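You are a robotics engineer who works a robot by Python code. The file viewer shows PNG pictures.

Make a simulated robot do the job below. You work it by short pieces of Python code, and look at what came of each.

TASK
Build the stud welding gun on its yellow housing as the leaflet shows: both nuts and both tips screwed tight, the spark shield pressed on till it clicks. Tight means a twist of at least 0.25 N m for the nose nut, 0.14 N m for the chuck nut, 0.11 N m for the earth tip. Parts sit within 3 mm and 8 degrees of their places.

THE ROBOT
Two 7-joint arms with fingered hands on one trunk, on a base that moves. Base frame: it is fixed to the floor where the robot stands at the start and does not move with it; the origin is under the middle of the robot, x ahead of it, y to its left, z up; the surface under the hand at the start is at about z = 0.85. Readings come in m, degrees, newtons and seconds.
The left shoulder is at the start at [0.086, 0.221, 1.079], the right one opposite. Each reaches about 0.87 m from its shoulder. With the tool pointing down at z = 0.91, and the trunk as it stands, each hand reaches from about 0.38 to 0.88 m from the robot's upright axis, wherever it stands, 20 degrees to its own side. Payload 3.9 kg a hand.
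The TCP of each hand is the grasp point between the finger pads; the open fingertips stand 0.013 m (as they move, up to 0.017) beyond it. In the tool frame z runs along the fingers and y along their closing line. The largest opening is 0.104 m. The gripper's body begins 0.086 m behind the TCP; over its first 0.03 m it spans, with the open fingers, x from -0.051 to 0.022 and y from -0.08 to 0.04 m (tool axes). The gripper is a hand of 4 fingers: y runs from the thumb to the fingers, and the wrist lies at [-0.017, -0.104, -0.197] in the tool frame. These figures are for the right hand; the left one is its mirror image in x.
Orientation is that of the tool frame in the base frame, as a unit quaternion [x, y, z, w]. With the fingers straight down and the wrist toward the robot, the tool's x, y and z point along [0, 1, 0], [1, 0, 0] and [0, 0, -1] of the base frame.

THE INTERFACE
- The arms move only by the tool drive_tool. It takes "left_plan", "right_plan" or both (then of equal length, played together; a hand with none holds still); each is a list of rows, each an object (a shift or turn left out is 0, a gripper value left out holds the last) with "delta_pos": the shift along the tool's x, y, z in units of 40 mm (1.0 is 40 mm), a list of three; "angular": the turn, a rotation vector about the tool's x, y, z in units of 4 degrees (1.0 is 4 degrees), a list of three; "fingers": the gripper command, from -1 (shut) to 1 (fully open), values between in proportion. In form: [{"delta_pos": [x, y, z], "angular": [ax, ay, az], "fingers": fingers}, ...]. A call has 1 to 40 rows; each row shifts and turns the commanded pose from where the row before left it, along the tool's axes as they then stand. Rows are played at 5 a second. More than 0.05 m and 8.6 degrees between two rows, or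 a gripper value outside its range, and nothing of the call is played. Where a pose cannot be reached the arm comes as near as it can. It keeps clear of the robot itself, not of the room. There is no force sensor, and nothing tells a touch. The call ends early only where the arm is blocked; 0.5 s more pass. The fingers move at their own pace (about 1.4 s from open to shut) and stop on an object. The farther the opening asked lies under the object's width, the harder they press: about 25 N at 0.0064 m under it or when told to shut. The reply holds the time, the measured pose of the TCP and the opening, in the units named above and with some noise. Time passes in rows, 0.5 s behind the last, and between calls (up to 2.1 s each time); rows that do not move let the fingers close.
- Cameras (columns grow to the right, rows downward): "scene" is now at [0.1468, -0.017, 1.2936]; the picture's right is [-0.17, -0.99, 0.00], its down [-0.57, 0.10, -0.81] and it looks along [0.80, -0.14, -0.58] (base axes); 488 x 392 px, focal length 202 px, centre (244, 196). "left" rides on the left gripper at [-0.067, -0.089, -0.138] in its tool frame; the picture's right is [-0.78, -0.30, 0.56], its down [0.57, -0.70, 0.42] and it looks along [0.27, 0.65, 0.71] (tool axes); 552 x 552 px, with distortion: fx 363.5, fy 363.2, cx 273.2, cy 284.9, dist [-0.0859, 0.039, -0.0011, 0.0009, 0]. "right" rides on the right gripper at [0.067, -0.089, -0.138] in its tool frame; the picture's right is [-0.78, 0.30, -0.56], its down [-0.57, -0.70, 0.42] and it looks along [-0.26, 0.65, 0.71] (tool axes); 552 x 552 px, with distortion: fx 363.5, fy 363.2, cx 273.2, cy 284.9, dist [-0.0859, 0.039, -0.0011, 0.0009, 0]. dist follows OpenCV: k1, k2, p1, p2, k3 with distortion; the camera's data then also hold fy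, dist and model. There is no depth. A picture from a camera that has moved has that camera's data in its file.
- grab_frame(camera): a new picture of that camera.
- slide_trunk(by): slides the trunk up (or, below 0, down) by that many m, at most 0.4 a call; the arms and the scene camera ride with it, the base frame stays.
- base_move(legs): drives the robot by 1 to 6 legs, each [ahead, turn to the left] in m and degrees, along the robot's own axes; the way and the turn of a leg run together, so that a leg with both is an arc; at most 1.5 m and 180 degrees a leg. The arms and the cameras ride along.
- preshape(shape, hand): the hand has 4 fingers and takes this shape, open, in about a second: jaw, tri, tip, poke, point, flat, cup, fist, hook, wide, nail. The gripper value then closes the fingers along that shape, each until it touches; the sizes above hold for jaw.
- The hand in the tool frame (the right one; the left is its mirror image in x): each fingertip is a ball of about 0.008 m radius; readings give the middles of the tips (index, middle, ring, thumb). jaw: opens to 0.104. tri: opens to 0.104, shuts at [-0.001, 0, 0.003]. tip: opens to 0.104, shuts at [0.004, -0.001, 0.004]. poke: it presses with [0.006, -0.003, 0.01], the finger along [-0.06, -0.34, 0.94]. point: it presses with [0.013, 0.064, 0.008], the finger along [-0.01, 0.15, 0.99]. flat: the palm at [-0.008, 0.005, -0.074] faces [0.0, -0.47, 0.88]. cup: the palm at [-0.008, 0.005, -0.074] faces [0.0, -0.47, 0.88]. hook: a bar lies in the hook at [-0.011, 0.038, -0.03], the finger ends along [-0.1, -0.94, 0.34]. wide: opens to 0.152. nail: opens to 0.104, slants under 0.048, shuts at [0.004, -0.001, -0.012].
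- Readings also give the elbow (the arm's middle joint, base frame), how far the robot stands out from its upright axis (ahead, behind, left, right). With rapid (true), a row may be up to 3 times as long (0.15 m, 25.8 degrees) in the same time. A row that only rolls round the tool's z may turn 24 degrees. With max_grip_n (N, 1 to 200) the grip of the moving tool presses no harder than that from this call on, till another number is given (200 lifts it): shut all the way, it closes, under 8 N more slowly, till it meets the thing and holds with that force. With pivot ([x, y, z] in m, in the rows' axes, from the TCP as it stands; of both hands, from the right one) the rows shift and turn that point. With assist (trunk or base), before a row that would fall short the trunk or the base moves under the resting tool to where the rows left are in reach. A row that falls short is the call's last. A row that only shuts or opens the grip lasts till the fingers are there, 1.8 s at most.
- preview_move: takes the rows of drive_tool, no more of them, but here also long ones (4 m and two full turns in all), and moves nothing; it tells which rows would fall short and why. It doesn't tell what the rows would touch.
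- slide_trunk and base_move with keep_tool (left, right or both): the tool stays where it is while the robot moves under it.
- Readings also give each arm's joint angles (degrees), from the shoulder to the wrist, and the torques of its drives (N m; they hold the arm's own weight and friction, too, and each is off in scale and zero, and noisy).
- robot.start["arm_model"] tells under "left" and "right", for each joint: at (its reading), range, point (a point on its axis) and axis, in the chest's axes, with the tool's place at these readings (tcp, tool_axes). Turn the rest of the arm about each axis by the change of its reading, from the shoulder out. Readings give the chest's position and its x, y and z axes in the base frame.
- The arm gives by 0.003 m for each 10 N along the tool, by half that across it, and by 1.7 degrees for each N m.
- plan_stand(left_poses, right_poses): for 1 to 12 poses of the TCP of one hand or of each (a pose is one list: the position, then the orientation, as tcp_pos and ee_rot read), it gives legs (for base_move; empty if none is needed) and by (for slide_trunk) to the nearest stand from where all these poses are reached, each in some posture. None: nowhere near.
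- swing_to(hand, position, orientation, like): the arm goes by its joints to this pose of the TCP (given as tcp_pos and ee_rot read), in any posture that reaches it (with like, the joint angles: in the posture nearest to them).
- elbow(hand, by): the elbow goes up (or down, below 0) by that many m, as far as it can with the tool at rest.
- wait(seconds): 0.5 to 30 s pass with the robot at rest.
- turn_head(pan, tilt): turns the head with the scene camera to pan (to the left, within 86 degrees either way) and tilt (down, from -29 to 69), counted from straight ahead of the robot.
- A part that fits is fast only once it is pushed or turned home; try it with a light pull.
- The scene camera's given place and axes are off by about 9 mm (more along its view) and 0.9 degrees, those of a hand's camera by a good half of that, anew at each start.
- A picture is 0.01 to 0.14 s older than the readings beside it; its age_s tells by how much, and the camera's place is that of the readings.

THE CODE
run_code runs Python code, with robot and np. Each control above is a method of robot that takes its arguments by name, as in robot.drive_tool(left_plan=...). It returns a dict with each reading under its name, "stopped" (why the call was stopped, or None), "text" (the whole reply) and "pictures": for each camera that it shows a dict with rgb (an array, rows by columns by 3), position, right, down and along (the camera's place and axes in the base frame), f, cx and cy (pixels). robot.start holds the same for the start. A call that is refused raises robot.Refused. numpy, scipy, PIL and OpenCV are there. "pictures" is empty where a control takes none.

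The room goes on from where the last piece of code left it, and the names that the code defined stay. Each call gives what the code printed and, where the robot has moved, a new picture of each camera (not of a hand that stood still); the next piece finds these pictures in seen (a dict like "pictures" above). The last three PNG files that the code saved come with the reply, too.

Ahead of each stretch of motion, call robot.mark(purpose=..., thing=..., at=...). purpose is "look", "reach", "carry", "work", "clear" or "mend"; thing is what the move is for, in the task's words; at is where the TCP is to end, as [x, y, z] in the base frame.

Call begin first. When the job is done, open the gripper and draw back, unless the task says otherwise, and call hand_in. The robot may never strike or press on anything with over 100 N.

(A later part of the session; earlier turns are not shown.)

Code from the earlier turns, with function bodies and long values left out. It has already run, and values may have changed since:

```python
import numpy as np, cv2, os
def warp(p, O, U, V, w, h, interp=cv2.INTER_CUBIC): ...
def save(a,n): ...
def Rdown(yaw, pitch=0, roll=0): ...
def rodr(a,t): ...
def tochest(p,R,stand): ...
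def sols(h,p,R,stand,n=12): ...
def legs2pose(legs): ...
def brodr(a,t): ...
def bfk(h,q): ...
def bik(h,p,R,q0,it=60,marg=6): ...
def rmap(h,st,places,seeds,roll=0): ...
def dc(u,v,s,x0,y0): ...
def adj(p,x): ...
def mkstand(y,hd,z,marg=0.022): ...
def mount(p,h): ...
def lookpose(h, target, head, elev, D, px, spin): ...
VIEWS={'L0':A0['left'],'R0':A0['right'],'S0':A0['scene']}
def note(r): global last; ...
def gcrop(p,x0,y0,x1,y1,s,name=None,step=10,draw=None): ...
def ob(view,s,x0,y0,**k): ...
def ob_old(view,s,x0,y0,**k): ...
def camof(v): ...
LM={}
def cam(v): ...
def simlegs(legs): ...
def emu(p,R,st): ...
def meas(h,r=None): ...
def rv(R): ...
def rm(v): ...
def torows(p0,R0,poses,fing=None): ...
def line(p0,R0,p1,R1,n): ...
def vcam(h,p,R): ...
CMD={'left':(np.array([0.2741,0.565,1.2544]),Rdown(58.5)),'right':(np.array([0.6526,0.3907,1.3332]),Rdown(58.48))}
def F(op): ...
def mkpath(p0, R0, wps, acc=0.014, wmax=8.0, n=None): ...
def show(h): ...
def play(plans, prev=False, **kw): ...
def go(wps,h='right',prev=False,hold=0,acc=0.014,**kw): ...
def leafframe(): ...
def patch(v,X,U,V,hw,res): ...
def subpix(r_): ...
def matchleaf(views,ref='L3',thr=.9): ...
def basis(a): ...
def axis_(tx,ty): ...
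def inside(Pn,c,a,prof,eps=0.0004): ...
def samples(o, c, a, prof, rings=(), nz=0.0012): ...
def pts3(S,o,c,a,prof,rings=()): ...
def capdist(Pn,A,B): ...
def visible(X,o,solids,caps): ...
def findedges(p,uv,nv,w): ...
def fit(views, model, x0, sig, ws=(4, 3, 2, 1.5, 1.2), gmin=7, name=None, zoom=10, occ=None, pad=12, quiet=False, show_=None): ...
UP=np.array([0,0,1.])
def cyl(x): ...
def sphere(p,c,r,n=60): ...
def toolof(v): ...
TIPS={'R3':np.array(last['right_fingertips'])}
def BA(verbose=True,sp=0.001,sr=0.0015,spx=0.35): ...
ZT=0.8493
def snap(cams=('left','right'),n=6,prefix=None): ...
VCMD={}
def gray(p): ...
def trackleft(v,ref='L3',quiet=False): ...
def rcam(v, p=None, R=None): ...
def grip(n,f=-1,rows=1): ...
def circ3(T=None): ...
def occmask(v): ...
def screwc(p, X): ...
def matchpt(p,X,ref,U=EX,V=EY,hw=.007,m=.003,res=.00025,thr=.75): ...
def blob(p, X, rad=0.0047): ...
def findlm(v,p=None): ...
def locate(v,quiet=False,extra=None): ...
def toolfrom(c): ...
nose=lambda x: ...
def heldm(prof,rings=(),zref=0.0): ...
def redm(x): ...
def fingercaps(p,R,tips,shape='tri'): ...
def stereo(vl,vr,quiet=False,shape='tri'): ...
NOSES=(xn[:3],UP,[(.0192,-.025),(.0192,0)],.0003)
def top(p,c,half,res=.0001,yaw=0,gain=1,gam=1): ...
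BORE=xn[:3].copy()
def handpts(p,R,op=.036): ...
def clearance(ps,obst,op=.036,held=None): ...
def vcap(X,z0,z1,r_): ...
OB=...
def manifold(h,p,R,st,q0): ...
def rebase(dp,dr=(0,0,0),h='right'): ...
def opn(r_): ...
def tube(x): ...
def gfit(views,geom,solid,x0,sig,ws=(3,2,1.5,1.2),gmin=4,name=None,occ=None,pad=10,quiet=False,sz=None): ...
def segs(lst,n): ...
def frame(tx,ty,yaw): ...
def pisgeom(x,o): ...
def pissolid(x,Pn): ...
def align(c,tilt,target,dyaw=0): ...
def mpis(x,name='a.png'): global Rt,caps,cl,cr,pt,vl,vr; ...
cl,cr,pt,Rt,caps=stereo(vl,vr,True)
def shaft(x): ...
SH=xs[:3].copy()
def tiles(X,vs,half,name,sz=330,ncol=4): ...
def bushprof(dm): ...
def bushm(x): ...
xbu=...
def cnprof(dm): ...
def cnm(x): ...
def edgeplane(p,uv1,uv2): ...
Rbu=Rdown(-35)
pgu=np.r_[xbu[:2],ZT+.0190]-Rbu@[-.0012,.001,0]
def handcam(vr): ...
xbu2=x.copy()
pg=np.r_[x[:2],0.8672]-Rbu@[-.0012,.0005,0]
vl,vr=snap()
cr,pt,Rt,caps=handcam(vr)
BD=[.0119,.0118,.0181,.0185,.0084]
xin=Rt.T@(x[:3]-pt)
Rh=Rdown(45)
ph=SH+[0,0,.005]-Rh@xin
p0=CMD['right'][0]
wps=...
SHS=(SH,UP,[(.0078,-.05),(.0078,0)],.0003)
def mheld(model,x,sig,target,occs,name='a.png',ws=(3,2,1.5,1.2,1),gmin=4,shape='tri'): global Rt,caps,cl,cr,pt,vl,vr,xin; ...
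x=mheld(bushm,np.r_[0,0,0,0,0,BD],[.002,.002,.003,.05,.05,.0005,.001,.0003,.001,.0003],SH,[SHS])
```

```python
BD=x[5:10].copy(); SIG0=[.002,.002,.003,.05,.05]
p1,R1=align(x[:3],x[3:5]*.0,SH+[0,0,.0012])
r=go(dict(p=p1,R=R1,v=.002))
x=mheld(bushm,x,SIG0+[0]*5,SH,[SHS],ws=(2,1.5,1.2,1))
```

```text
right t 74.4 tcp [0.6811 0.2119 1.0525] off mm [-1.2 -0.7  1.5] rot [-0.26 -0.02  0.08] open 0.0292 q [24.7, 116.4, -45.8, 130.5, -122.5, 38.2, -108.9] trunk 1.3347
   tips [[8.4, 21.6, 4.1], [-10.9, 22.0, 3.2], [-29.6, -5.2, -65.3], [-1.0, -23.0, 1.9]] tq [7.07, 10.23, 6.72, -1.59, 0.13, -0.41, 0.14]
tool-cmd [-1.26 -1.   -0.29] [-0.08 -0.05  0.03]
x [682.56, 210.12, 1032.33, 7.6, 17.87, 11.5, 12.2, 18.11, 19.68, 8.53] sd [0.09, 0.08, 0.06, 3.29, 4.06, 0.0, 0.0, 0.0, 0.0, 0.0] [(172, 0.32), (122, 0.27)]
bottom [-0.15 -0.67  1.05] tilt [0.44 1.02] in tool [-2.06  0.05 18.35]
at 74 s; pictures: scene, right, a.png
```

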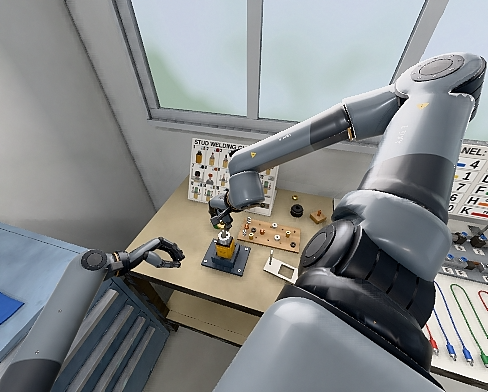

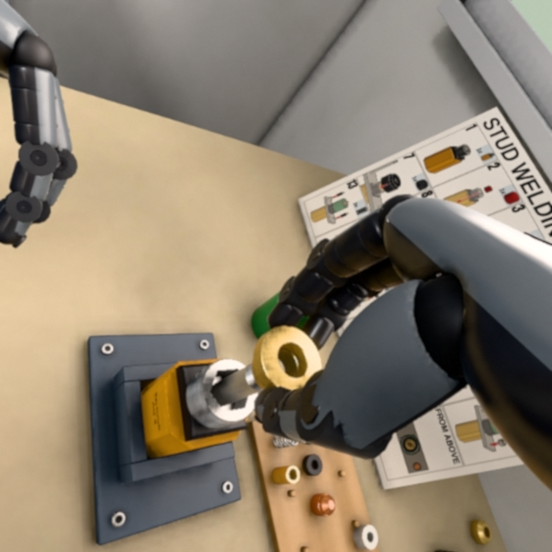

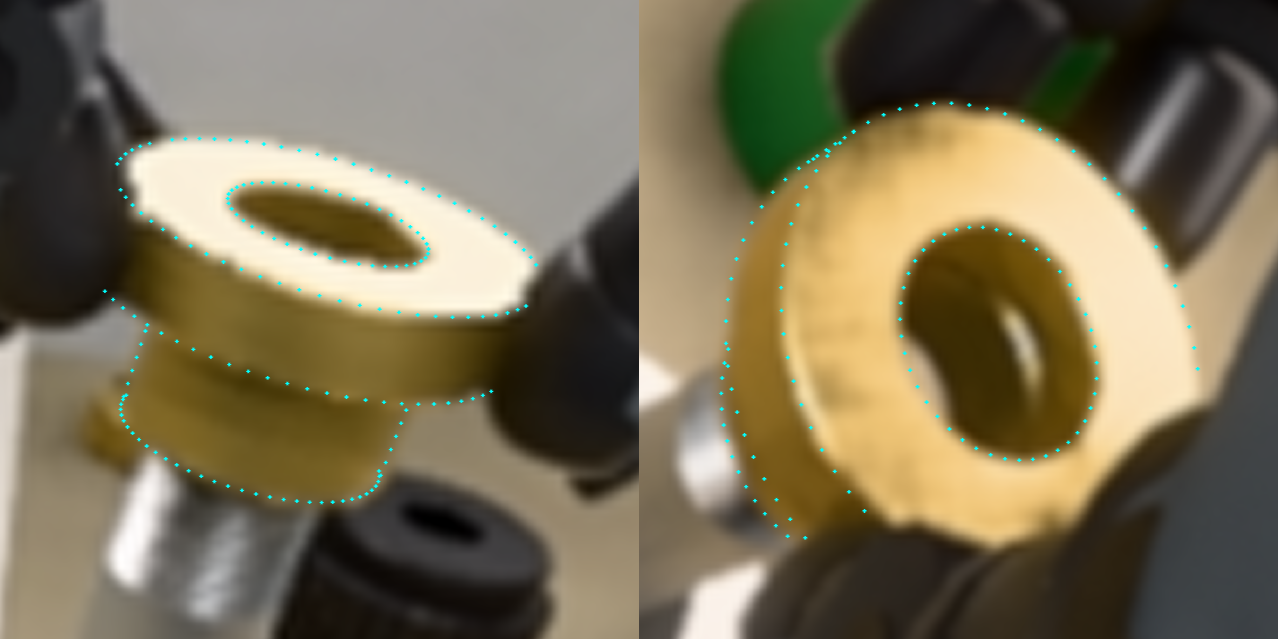

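```python
p0=CMD['right'][0]
r=go([dict(p=p0+[.0001,.0005,-.001],v=.0015,r=.0005),dict(p=p0+[.0001,.0005,-.009],v=.003)])
x=mheld(bushm,x,SIG0+[0]*5,SH,[SHS],ws=(2,1.5,1.2,1))
```

```text
right t 75.5 tcp [0.6805 0.2126 1.0424] off mm [-1.9 -0.5  0.4] rot [-0.21  0.09  0.08] open 0.0284 q [24.2, 114.8, -46.0, 130.1, -124.5, 38.7, -107.9] trunk 1.3347
   tips [[8.4, 21.6, 4.1], [-10.9, 22.0, 3.2], [-29.6, -5.2, -65.3], [-0.1, -24.5, 3.0]] tq [6.96, 9.53, 7.07, -1.83, 0.15, -0.28, 0.11]
tool-cmd [-1.01 -0.95  0.63] [-0.08 -0.03 -0.01]
x [682.69, 211.21, 1023.84, -3.42, 4.53, 11.5, 12.2, 18.11, 19.68, 8.53] sd [0.1, 0.09, 0.06, 3.47, 4.6, 0.0, 0.0, 0.0, 0.0, 0.0] [(175, 0.31), (127, 0.28)]
bottom [-0.02  0.42 -7.45] tilt [-0.2   0.26] in tool [-1.54  0.29 18.77]
at 75 s; pictures: scene, right, a.png
```

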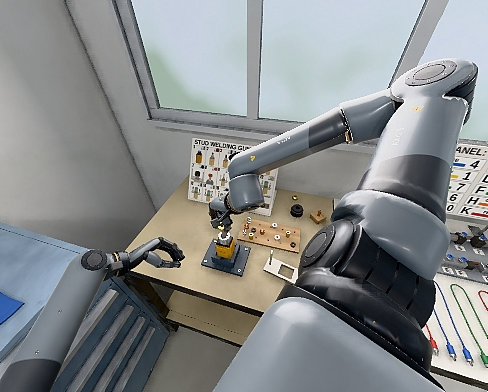

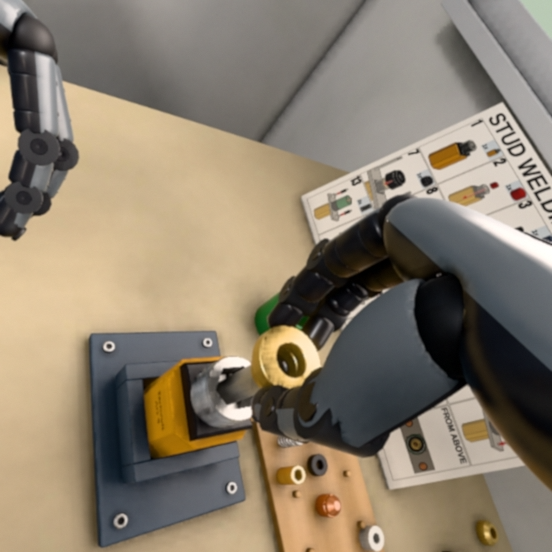

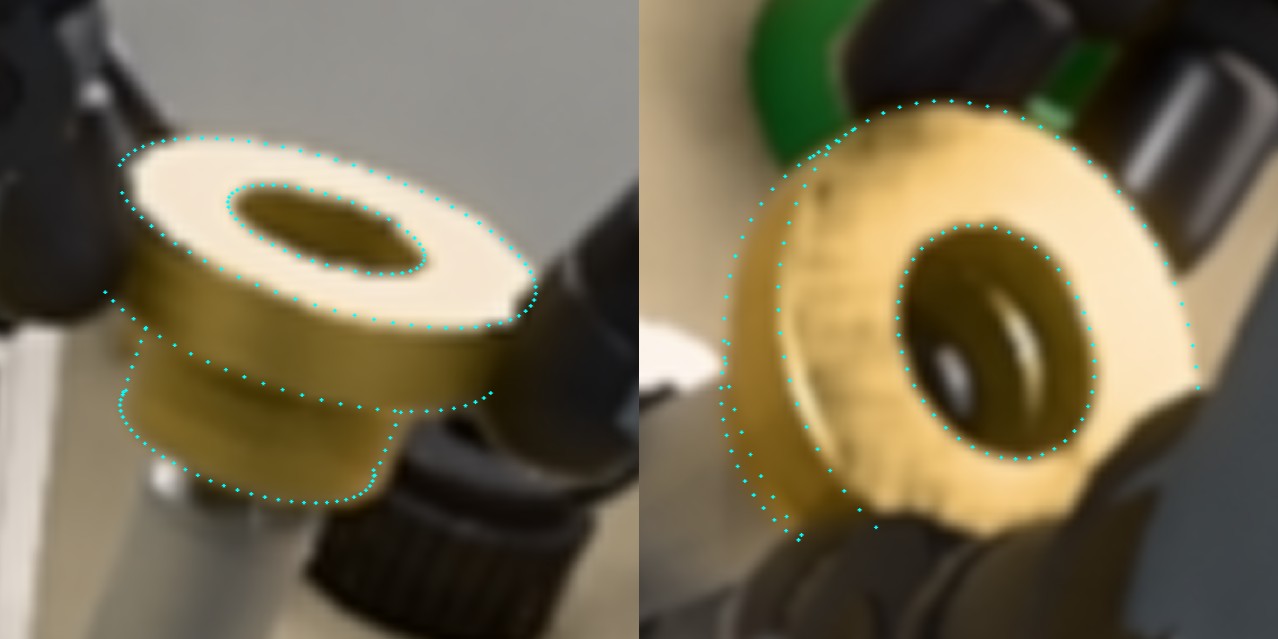

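```python
p0=CMD['right'][0]; dxy=BORE[:2]-x[:2]
r=go([dict(p=p0+np.r_[dxy*.8,0.989-x[2]],v=.01,r=.002),dict(p=p0+np.r_[dxy*.8,0.978-x[2]],v=.003)])
x=mheld(bushm,x,SIG0+[0]*5,BORE,[SHS,NOSES],ws=(3,2,1.5,1.2,1))
```

```text
right t 77.6 tcp [0.683  0.2125 0.9963] off mm [0.5 0.2 0.2] rot [-0.26 -0.02  0.08] open 0.0286 q [21.2, 106.8, -47.9, 127.4, -135.2, 40.4, -103.5] trunk 1.3346
   tips [[8.4, 21.6, 4.1], [-10.9, 22.0, 3.2], [-29.6, -5.2, -65.3], [-0.1, -24.5, 3.0]] tq [7.29, 9.7, 7.04, -0.42, 0.23, -0.22, 0.08]
tool-cmd [-0.79 -0.53  0.06] [-0.07 -0.08  0.04]
x [683.12, 210.59, 977.55, -2.43, 5.89, 11.5, 12.2, 18.11, 19.68, 8.53] sd [0.16, 0.13, 0.1, 5.67, 6.4, 0.0, 0.0, 0.0, 0.0, 0.0] [(110, 0.26), (77, 0.31)]
bottom [ 0.34  0.32 -8.75] tilt [-0.14  0.34] in tool [-1.82  0.16 18.65]
at 78 s; pictures: scene, right, a.png
```

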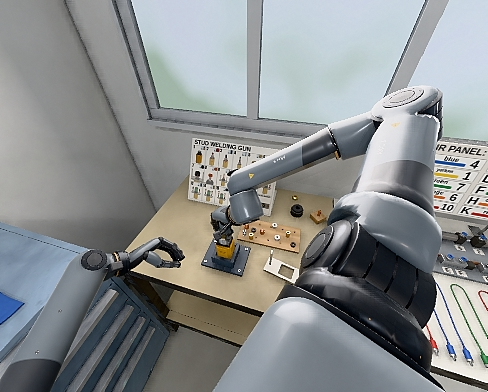

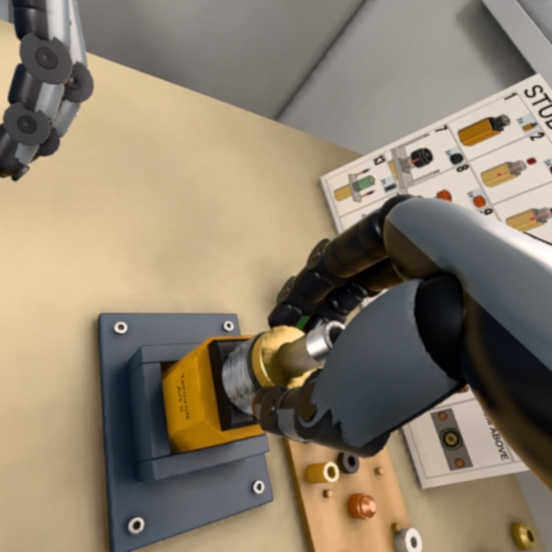

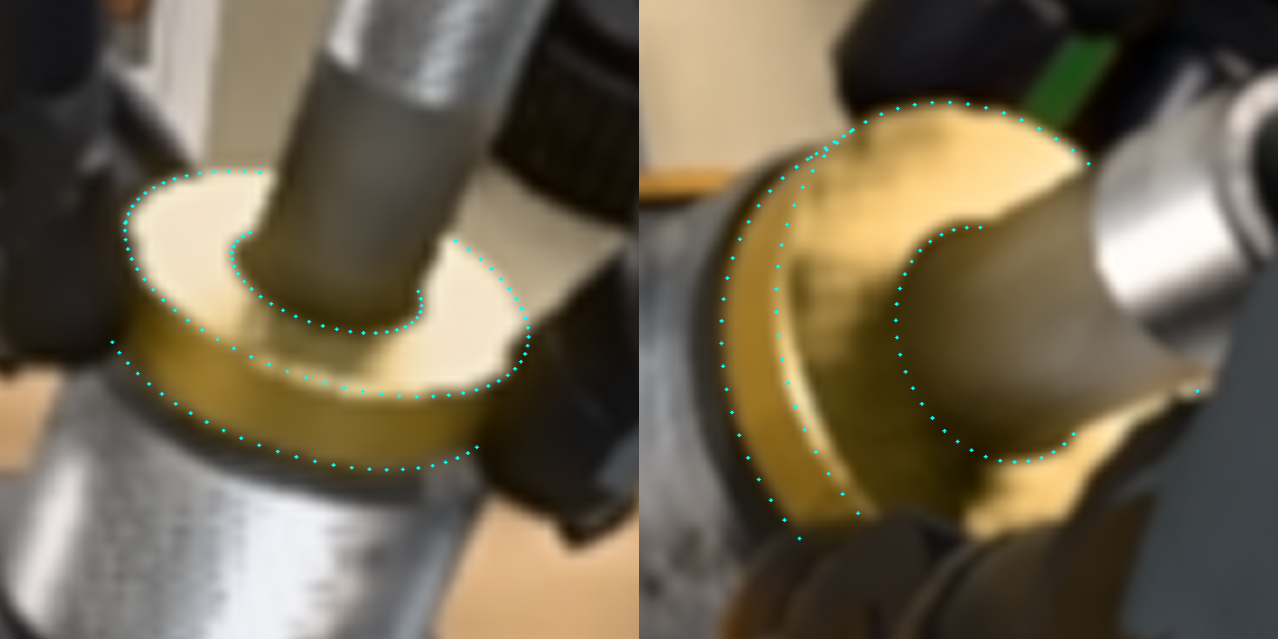

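```python
robot.mark(purpose='clear',thing='brass bush',at=CMD['right'][0].tolist())
r=note(robot.drive_tool(right_plan=[{'fingers':F(.048)}])); show('right')
xin=xin+[0,0,.0035]
x=mheld(bushm,x,SIG0+[0]*5,BORE,[SHS,NOSES],ws=(3,2,1.5,1.2,1)); print('flange underside over rim',(x[2]+BD[1]-BORE[2])*1e3)
ZBUSH=x[2]+BD[3]
# plate model: origin at the middle of its top face, x across, y along
SPO=samples(None,None,None,[(.004,0,0),(.004,.087,0)],[(.003,.089)])
def rect(a,b,z): return [np.array([sx*a,sy*b,z]) for sx,sy in [(1,1),(1,-1),(-1,-1),(-1,1),(1,1)]]
def plgeom(x,o):
    c=x[:3]; R=frame(*x[3:6]); a,b,t,ha,hb,py,pr,ph_=x[6:14]; L_=[];N=[]
    for (aa,bb,n1,n2) in [(a,b,25,50),(ha,hb,20,20)]:
        for z in (0,-t):
            V=rect(aa,bb,z); L_+=[(c+R@V[i],c+R@V[i+1]) for i in range(4)]; N+=[n2,n1,n2,n1]
    X,T=segs(L_,N); Xs=[X];Ts=[T]
    for s in (1,-1):
        X2,T2=pts3(SPO,o,c+R@[0,s*py,0],R[:,2],[(pr,0),(pr,ph_-.001)],[(pr-.0009,ph_)]); Xs.append(X2); Ts.append(T2)
    return np.vstack(Xs),np.vstack(Ts)
def plsolid(x,Pn):
    R=frame(*x[3:6]); q=(Pn-x[:3])@R; a,b,t,ha,hb,py,pr,ph_=x[6:14]; e=.0002; ax,ay,z=np.abs(q[...,0]),np.abs(q[...,1]),q[...,2]
    return ((ax<a-e)&(ay<b-e)&(z<-e)&(z>-t+e)&~((ax<ha+e)&(ay<hb+e)))|((np.hypot(ax,ay-py)<pr-2*e)&(z>0)&(z<ph_-e))
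c13=rcam('R13',*VCMD['R13'])
pc=(LM['postL']+LM['postR'])/2; dv=LM['postL']-LM['postR']
x0=np.r_[pc[:2],.8605,0,0,np.arctan2(-dv[0],dv[1]),.029,.0755,.011,.021,.024,np.linalg.norm(dv)/2,.004,.089]
V=[cam('R12'),cam('L3'),cam('R10'),cam('L1'),cam('L0'),cam('R0')]
oc=[([],[])]*6; oc[2]=([],fingercaps(*toolfrom(cam('R10')),TIPS['R10']))
xpl=gfit(V,plgeom,plsolid,x0,[.002,.002,.002,0,0,.03,.002,.002,.002,.002,.002,.001,.0005,.002],occ=oc,name='b.png'); print(np.degrees(xpl[5]))
```

```text
right t 79.1 tcp [0.6828 0.2125 0.9968] off mm [0.3 0.2 0.7] rot [-0.26 -0.02  0.08] open 0.0475 q [21.2, 106.8, -47.9, 127.4, -135.2, 40.4, -103.5] trunk 1.3347
   tips [[10.1, 31.6, 4.4], [-11.0, 31.2, 3.8], [-29.3, -6.7, -55.5], [0.0, -33.1, 3.3]] tq [7.37, 10.35, 6.94, -0.55, 0.17, -0.21, 0.08]
tool-cmd [-0.92 -0.54  0.54] [-0.06 -0.09  0.02]
x [683.29, 210.22, 974.3, -11.47, -1.45, 11.5, 12.2, 18.11, 19.68, 8.53] sd [0.18, 0.14, 0.11, 6.35, 7.04, 0.0, 0.0, 0.0, 0.0, 0.0] [(137, 0.5), (101, 0.38)]
bottom [  0.51  -0.05 -12.  ] tilt [-0.66 -0.08] in tool [-2.28  0.12 22.38]
flange underside over rim 0.20088465501133523
x [644.1, -13.27, 860.86, 0.0, 0.0, -359.68, 28.9, 75.9, 11.5, 21.04, 24.97, 62.17, 3.82, 89.17] sd [0.03, 0.03, 0.07, 0.0, 0.0, 0.61, 0.03, 0.05, 0.11, 0.05, 0.05, 0.04, 0.03, 0.13] [(227, 0.19), (365, 0.18), (361, 0.4), (328, 0.13), (325, 0.17), (218, 0.14)]
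-20.607932044706313
at 79 s; pictures: scene, right, a.png, b.png
```

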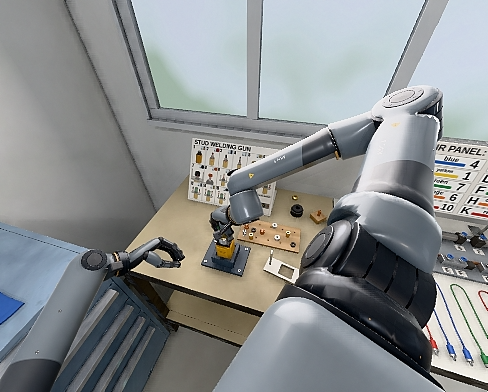

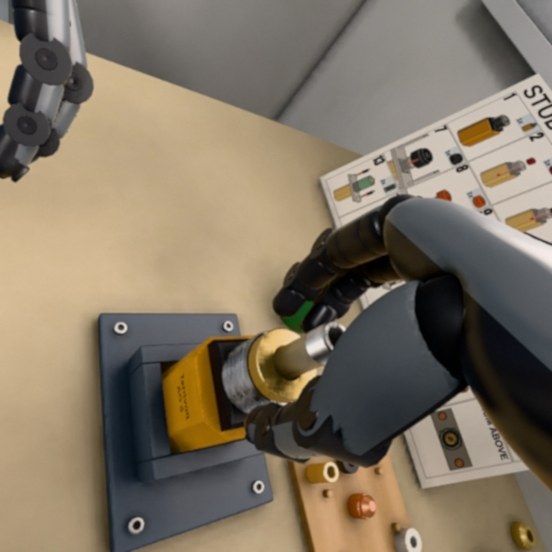

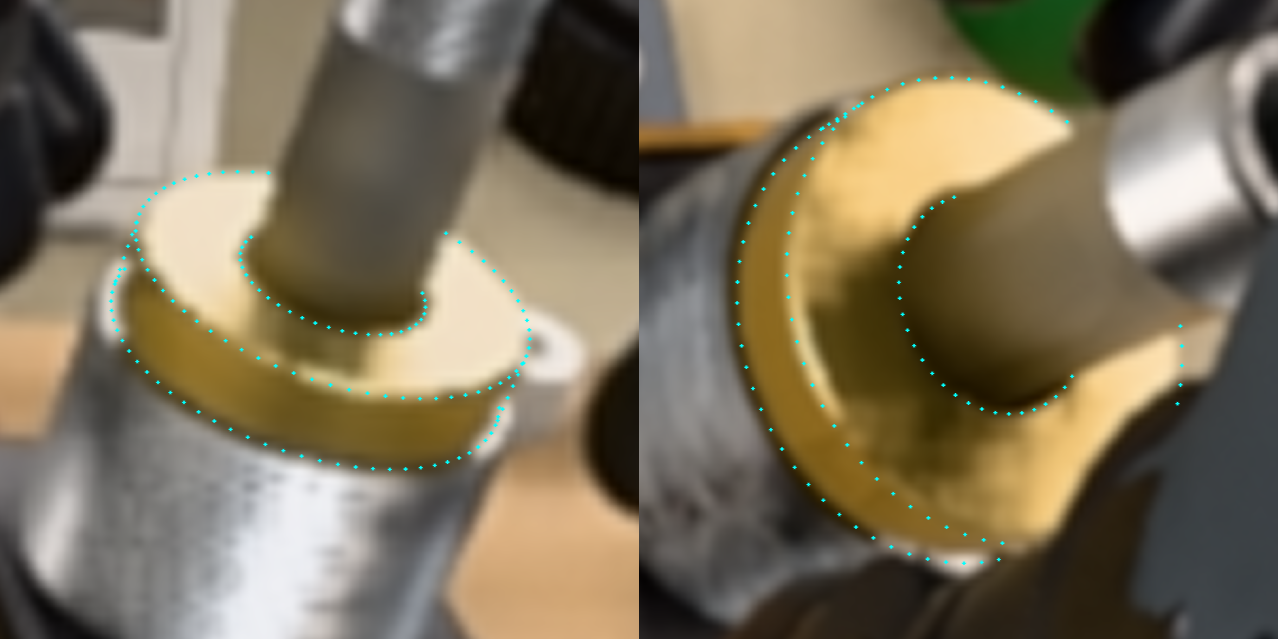

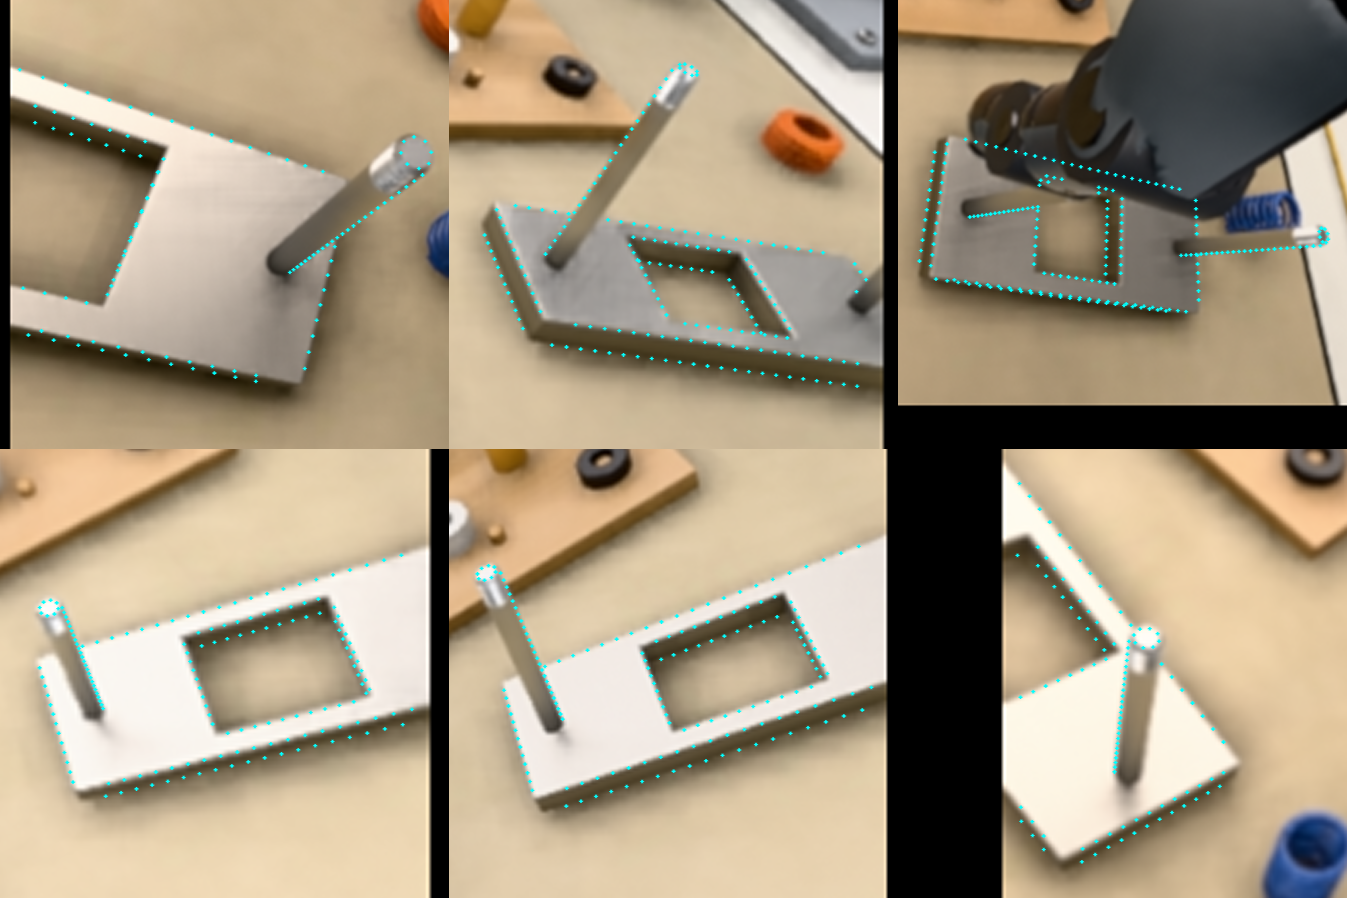

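```python
def sideview(c,pt,Rt,x0=0.0,res=.0002):
    im=np.ascontiguousarray(warp(c,pt+Rt@[x0,.08,-.12],-Rt[:,1]*res,Rt[:,2]*res,int(.17/res),int(.15/res)))
    for y in np.arange(-.08,.081,.02):
        i=int((.08-y)/res); cv2.line(im,(i,0),(i,im.shape[0]),(255,255,0),1); cv2.putText(im,'%d'%round(y*1e3),(i+2,12),0,.4,(255,0,0),1)
    for z in np.arange(-.12,.021,.02):
        j=int((z+.12)/res); cv2.line(im,(0,j),(im.shape[1],j),(255,255,0),1); cv2.putText(im,'%d'%round(z*1e3),(2,j-2),0,.4,(255,0,0),1)
    return (255*(im/255.)**.6).astype(np.uint8)
save(sideview(cl,pt,Rt),'a.png')
# collar
def colgeom(x,o):
    R=frame(0,0,x[3]); c=x[:3]; L_=[];N=[]
    for z in (0,-x[6]):
        V=rect(x[4],x[5],z); L_+=[(c+R@V[i],c+R@V[i+1]) for i in range(4)]; N+=[25]*4
    V=rect(x[4],x[5],0); L_+=[(c+R@V[i],c+R@V[i]-UP*x[6]) for i in range(4)]; N+=[6]*4
    return segs(L_,N)
def colsolid(x,Pn):
    q=(Pn-x[:3])@frame(0,0,x[3]); e=.0002
    return ((abs(q[...,0])<x[4]-e)&(abs(q[...,1])<x[5]-e)&(q[...,2]<-e))|((np.hypot(q[...,0],q[...,1])<.0192)&(q[...,2]>0)&(q[...,2]<.025))
xco=gfit([cam('L3'),cam('R3'),cam('R10'),locate('R9',True),cam('L1'),cl],colgeom,colsolid,np.r_[BORE[:2],.9614,np.radians(-9.45),.02,.0238,.01],[.001,.001,.001,.02,.001,.001,.002],name='b.png'); print(np.degrees(xco[3]))
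```

```text
x [682.69, 210.47, 962.21, -167.52, 20.01, 23.67, 10.77] sd [0.05, 0.04, 0.13, 1.99, 0.04, 0.04, 0.15] [(132, 0.32), (104, 0.27), (48, 0.21), (92, 0.4), (119, 0.18), (131, 0.2)]
-9.598193411216103
at 79 s; pictures: a.png, b.png
```

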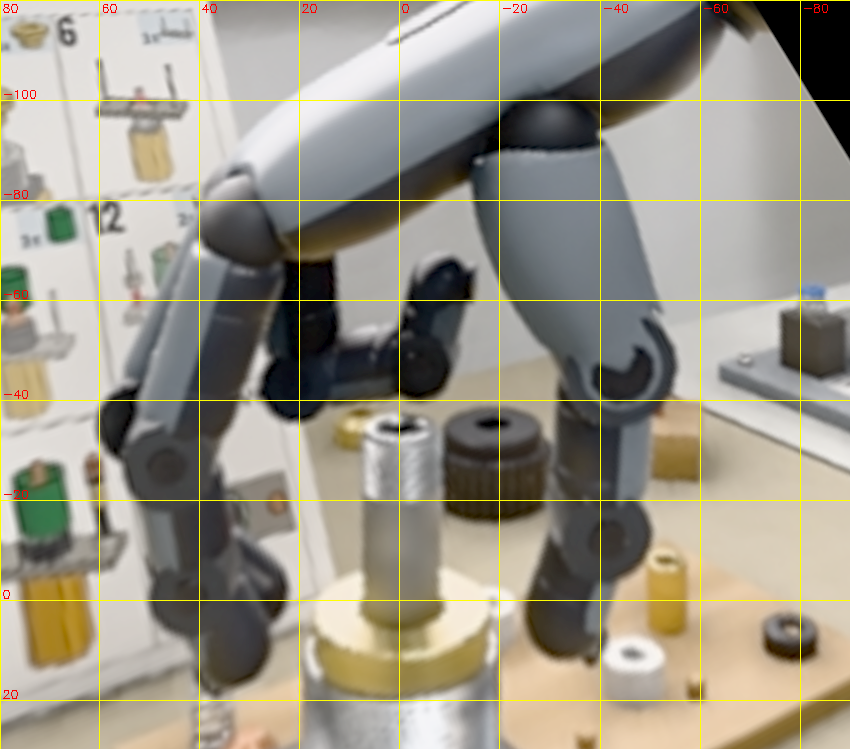

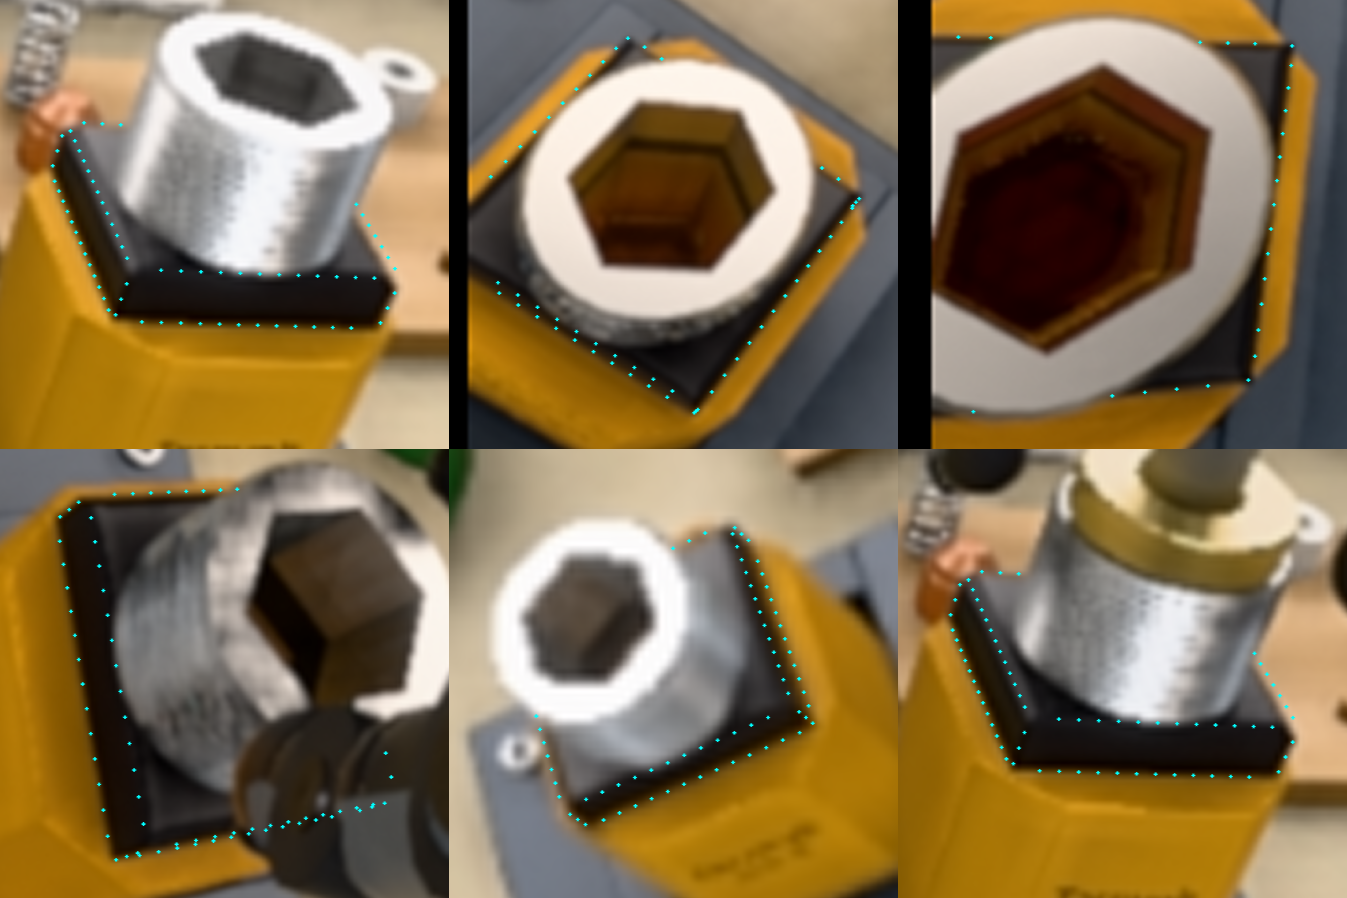

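```python
COL=xco[:3].copy(); CYAW=-9.55
Rpl=Rdown(np.degrees(xpl[5])); pgl=np.r_[xpl[:2],ZT+.0135]+Rpl@[.004,0,0]
robot.mark(purpose='reach',thing='plate with the two posts',at=pgl.tolist())
p0=CMD['right'][0]
wps=[dict(p=p0+[0,0,.07],r=.02,v=.03),dict(p=[0.675,0.08,1.045],R=Rdown(-5),r=.05,f=F(.072)),dict(p=pgl+[0,0,.125],R=Rpl,r=.025),dict(p=pgl+[0,0,.03],v=.025)]
OB['shaft']=vcap(SH,.98,1.0313,.008); OB['nose']=(np.r_[BORE[:2],.95],np.r_[BORE[:2],.985],.0192)
print(clearance(mkpath(*CMD['right'],wps+[dict(p=pgl)],n=80)[0],OB,.06))
r=go(wps)
vl,vr=snap(); cr,pt,Rt,caps=handcam(vr); cl=trackleft(vl,quiet=True)
x=gfit([cr,cl],plgeom,plsolid,xpl,[.002,.002,.001,0,0,.02]+[0]*8,occ=[([],caps)]*2,name='a.png'); print(np.degrees(x[5]))
```

```text
{'postL': np.float64(25.3), 'postR': np.float64(9.6), 'orange': np.float64(89.0), 'shaft': np.float64(14.5), 'nose': np.float64(10.9)}
right t 83.3 tcp [ 0.6441 -0.0102  0.8944] off mm [-1.4 -0.7  1.6] rot [-0.16  0.03  0.24] open 0.0725 q [-38.9, 93.4, -13.7, 132.2, -156.5, 74.7, -42.1] trunk 1.3346
   tips [[11.1, 42.8, 4.1], [-10.8, 43.5, 4.4], [-29.3, -6.8, -54.1], [0.1, -45.1, 2.5]] tq [1.45, 8.52, 4.61, 2.2, 0.1, 0.4, 0.1]
cam-cmd [-0.2 -1.8  0.4] read-cmd [-1.4 -0.7  1.6]
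x [644.79, -13.89, 860.18, 0.0, 0.0, -355.29, 28.9, 75.9, 11.5, 21.04, 24.97, 62.17, 3.82, 89.17] sd [0.07, 0.12, 0.12, 0.0, 0.0, 1.27, 0.0, 0.0, 0.0, 0.0, 0.0, 0.0, 0.0, 0.0] [(160, 0.32), (345, 0.19)]
-20.3564715810551
at 83 s; pictures: scene, right, a.png
```

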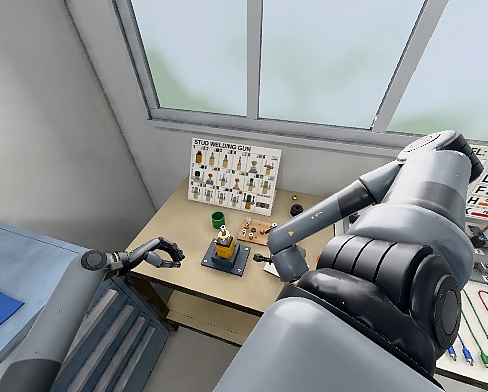

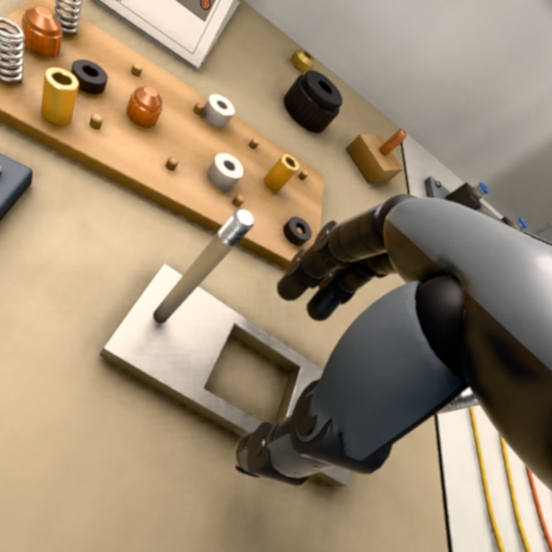

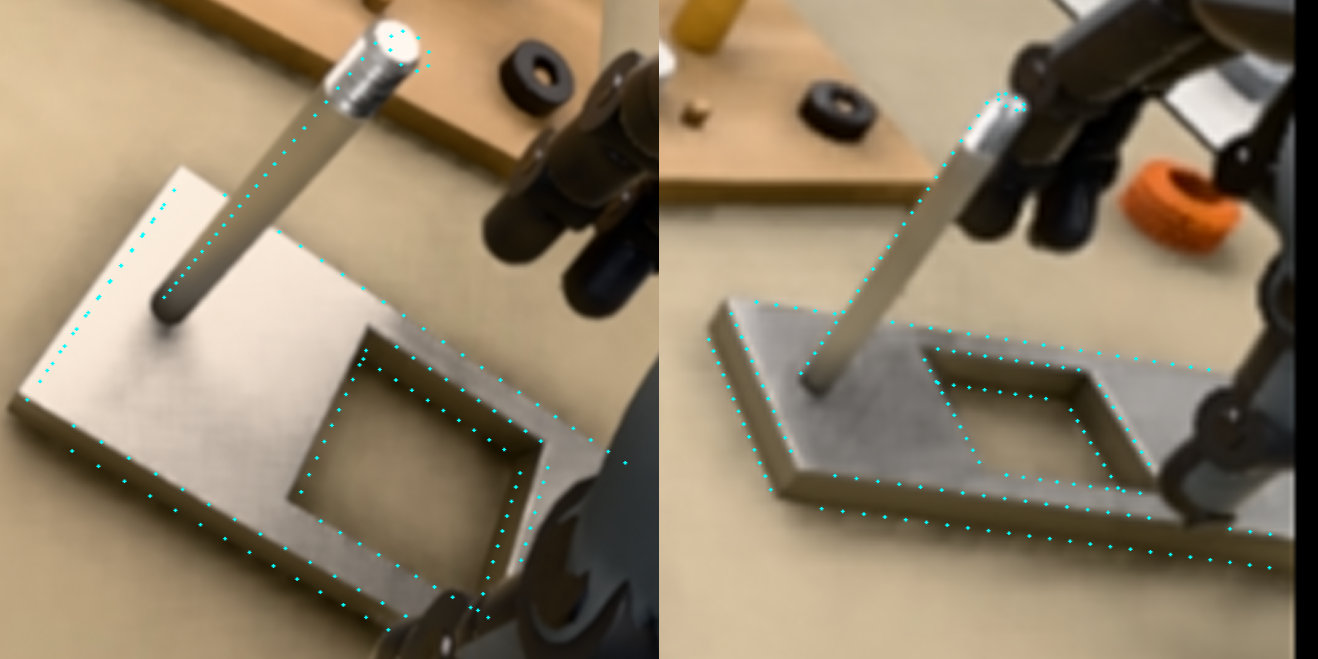

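```python
print(vr)
x=gfit([cr],plgeom,plsolid,np.r_[xpl[:8],.010,xpl[9:]],[.003,.003,.002,0,0,.02,0,0,.002,0,0,0,.0005,0],ws=(5,4,3,2,1.5,1.2),occ=[([],caps)],name='a.png',sz=1000); print(np.degrees(x[5]),'in tool',np.round(Rt.T@(x[:3]-pt)*1e3,2))
xplr=x.copy()
c=cam(vr); gcrop(c,0,0,420,290,3.3,'b.png')
```

```text
R33
x [645.64, -12.08, 859.82, 0.0, 0.0, -355.72, 28.9, 75.9, 11.29, 21.04, 24.97, 62.17, 3.83, 89.17] sd [0.07, 0.04, 0.13, 0.0, 0.0, 1.21, 0.0, 0.0, 0.2, 0.0, 0.0, 0.0, 0.03, 0.0] [(307, 0.18)]
-20.381142861726847 in tool [-2.19  0.86 33.67]
at 83 s; pictures: a.png, b.png
```

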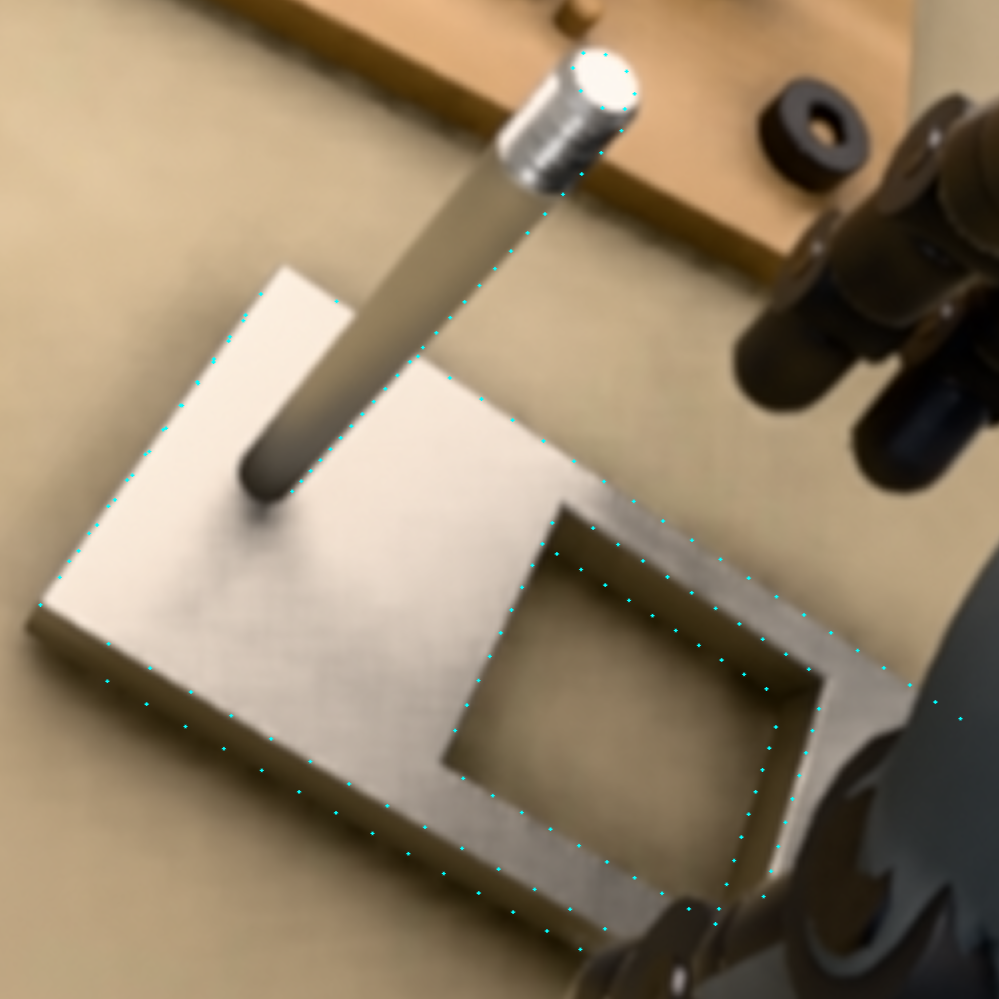

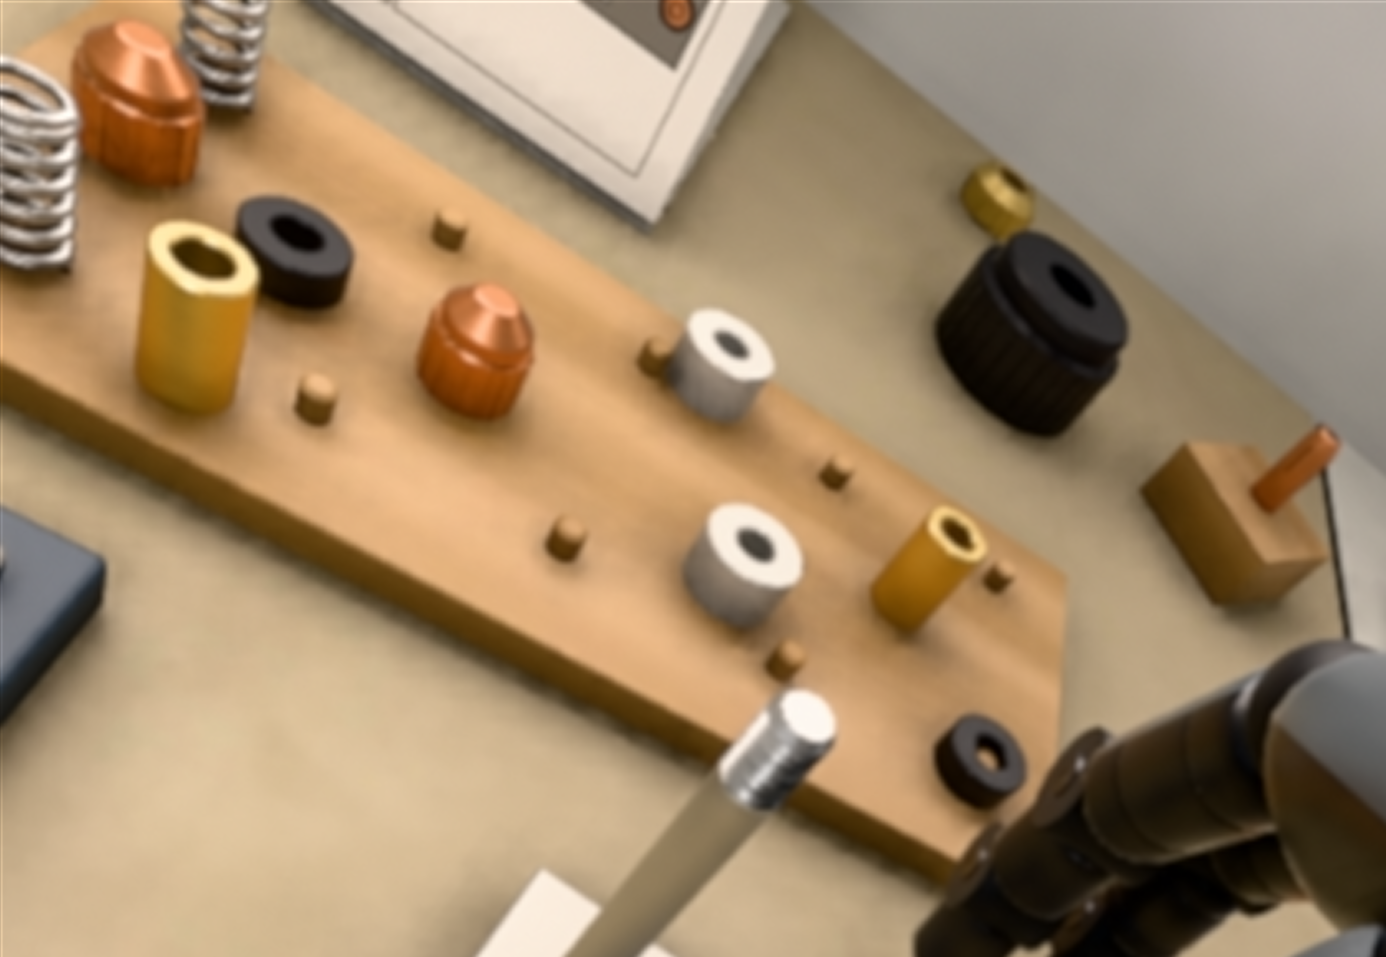

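```python
Rq=frame(0,0,x[5]); O=x[:3]+Rq@[-x[6],x[7]+.006,.004]
im=warp(cr,O,-Rq[:,1]*.00005,-UP*.00005,1300,440).astype(np.float32); im=np.ascontiguousarray((255*(im/255)**.55).astype(np.uint8))
for z in range(0,16,2): j=int((4+z)/.05); cv2.line(im,(0,j),(60,j),(255,0,0),1); cv2.line(im,(600,j),(640,j),(255,0,0),1); cv2.putText(im,str(z),(62,j+4),0,.5,(255,0,0),1)
O=x[:3]+Rq@[x[9],x[10]+.006,.004]
im2=warp(cr,O,-Rq[:,1]*.00005,-UP*.00005,1300,440).astype(np.float32); im2=np.ascontiguousarray((255*(im2/255)**.55).astype(np.uint8))
for z in range(0,16,2): j=int((4+z)/.05); cv2.line(im2,(600,j),(640,j),(255,0,0),1); cv2.putText(im2,str(z),(642,j+4),0,.5,(255,0,0),1)
save(np.vstack([im,im2]),'a.png')
```

```text
at 83 s; pictures: a.png
```

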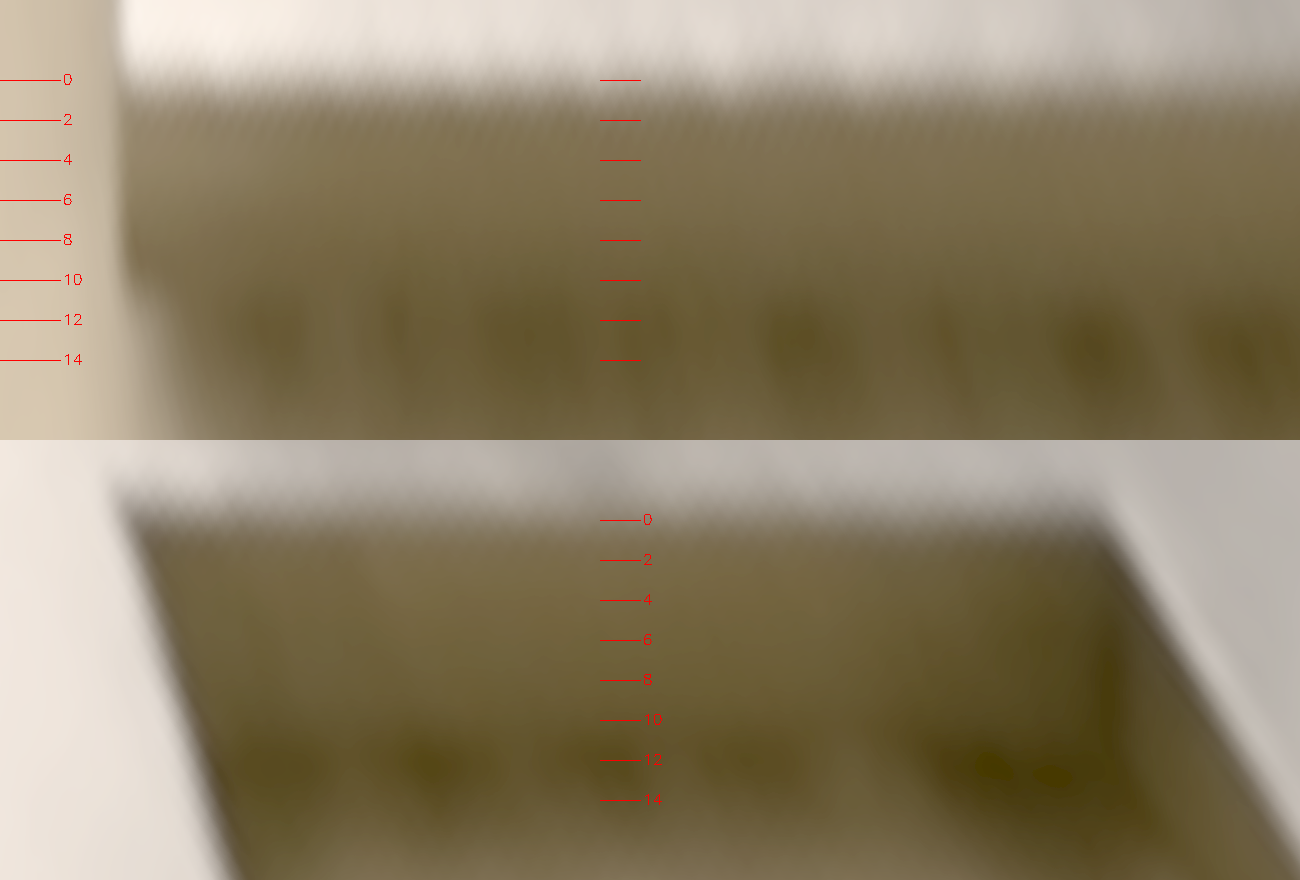

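```python
xpl[8]=.0105
p0,R0=CMD['right']; pg=p0+R0@[.0018,.0009,.0322]; Rg=rodr([0,0,1.],np.radians(0.0))@R0
r=go([dict(p=pg+[0,0,.006],v=.014,r=.003),dict(p=pg,v=.004)])
r=grip(20)
vl,vr=snap(); cr,pt,Rt,caps=handcam(vr)
x=gfit([cr],plgeom,plsolid,np.r_[xplr[:6],xpl[6:]],[.003,.003,.002,.01,.01,.02]+[0]*8,ws=(6,5,4,3,2,1.5,1.2),occ=[([],caps)],name='a.png',sz=900); print(np.degrees(x[3:6]),'in tool',np.round(Rt.T@(x[:3]-pt)*1e3,2))
gcrop(VIEWS[vl],440,270,552,370,8,'b.png')
```

```text
right t 84.6 tcp [ 0.6465 -0.0098  0.8625] off mm [-0.5 -1.6  1.9] rot [-0.19 -0.13  0.24] open 0.0728 q [-34.3, 85.0, -19.3, 127.5, -162.2, 75.3, -46.3] trunk 1.3347
   tips [[11.1, 42.8, 4.1], [-10.8, 43.5, 4.4], [-29.3, -6.8, -54.1], [0.1, -45.1, 2.5]] tq [1.88, 7.53, 3.62, 2.56, 0.14, 0.21, 0.04]
right t 85.5 tcp [ 0.6465 -0.0094  0.8625] off mm [-0.5 -1.2  1.9] rot [-0.09 -0.07  0.24] open 0.0577 q [-34.3, 85.1, -19.3, 127.5, -162.1, 75.1, -46.2] trunk 1.3347
   tips [[9.8, 34.9, 3.3], [-11.5, 35.0, 4.2], [-29.3, -6.8, -54.1], [-0.2, -38.9, 3.6]] tq [0.45, 8.47, 4.01, 2.52, 0.35, 0.16, 0.05]
cam-cmd [-0.4 -1.4  1.9] read-cmd [-0.5 -1.2  1.9]
x [644.54, -12.45, 860.3, -0.49, -0.52, -355.17, 28.9, 75.9, 10.5, 21.04, 24.97, 62.17, 3.82, 89.17] sd [0.08, 0.04, 0.11, 1.36, 0.78, 1.32, 0.0, 0.0, 0.0, 0.0, 0.0, 0.0, 0.0, 0.0] [(255, 0.14)]
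[ -0.02795382  -0.02961436 -20.34989305] in tool [-4.87 -0.8   1.59]
at 85 s; pictures: scene, right, a.png, b.png
```

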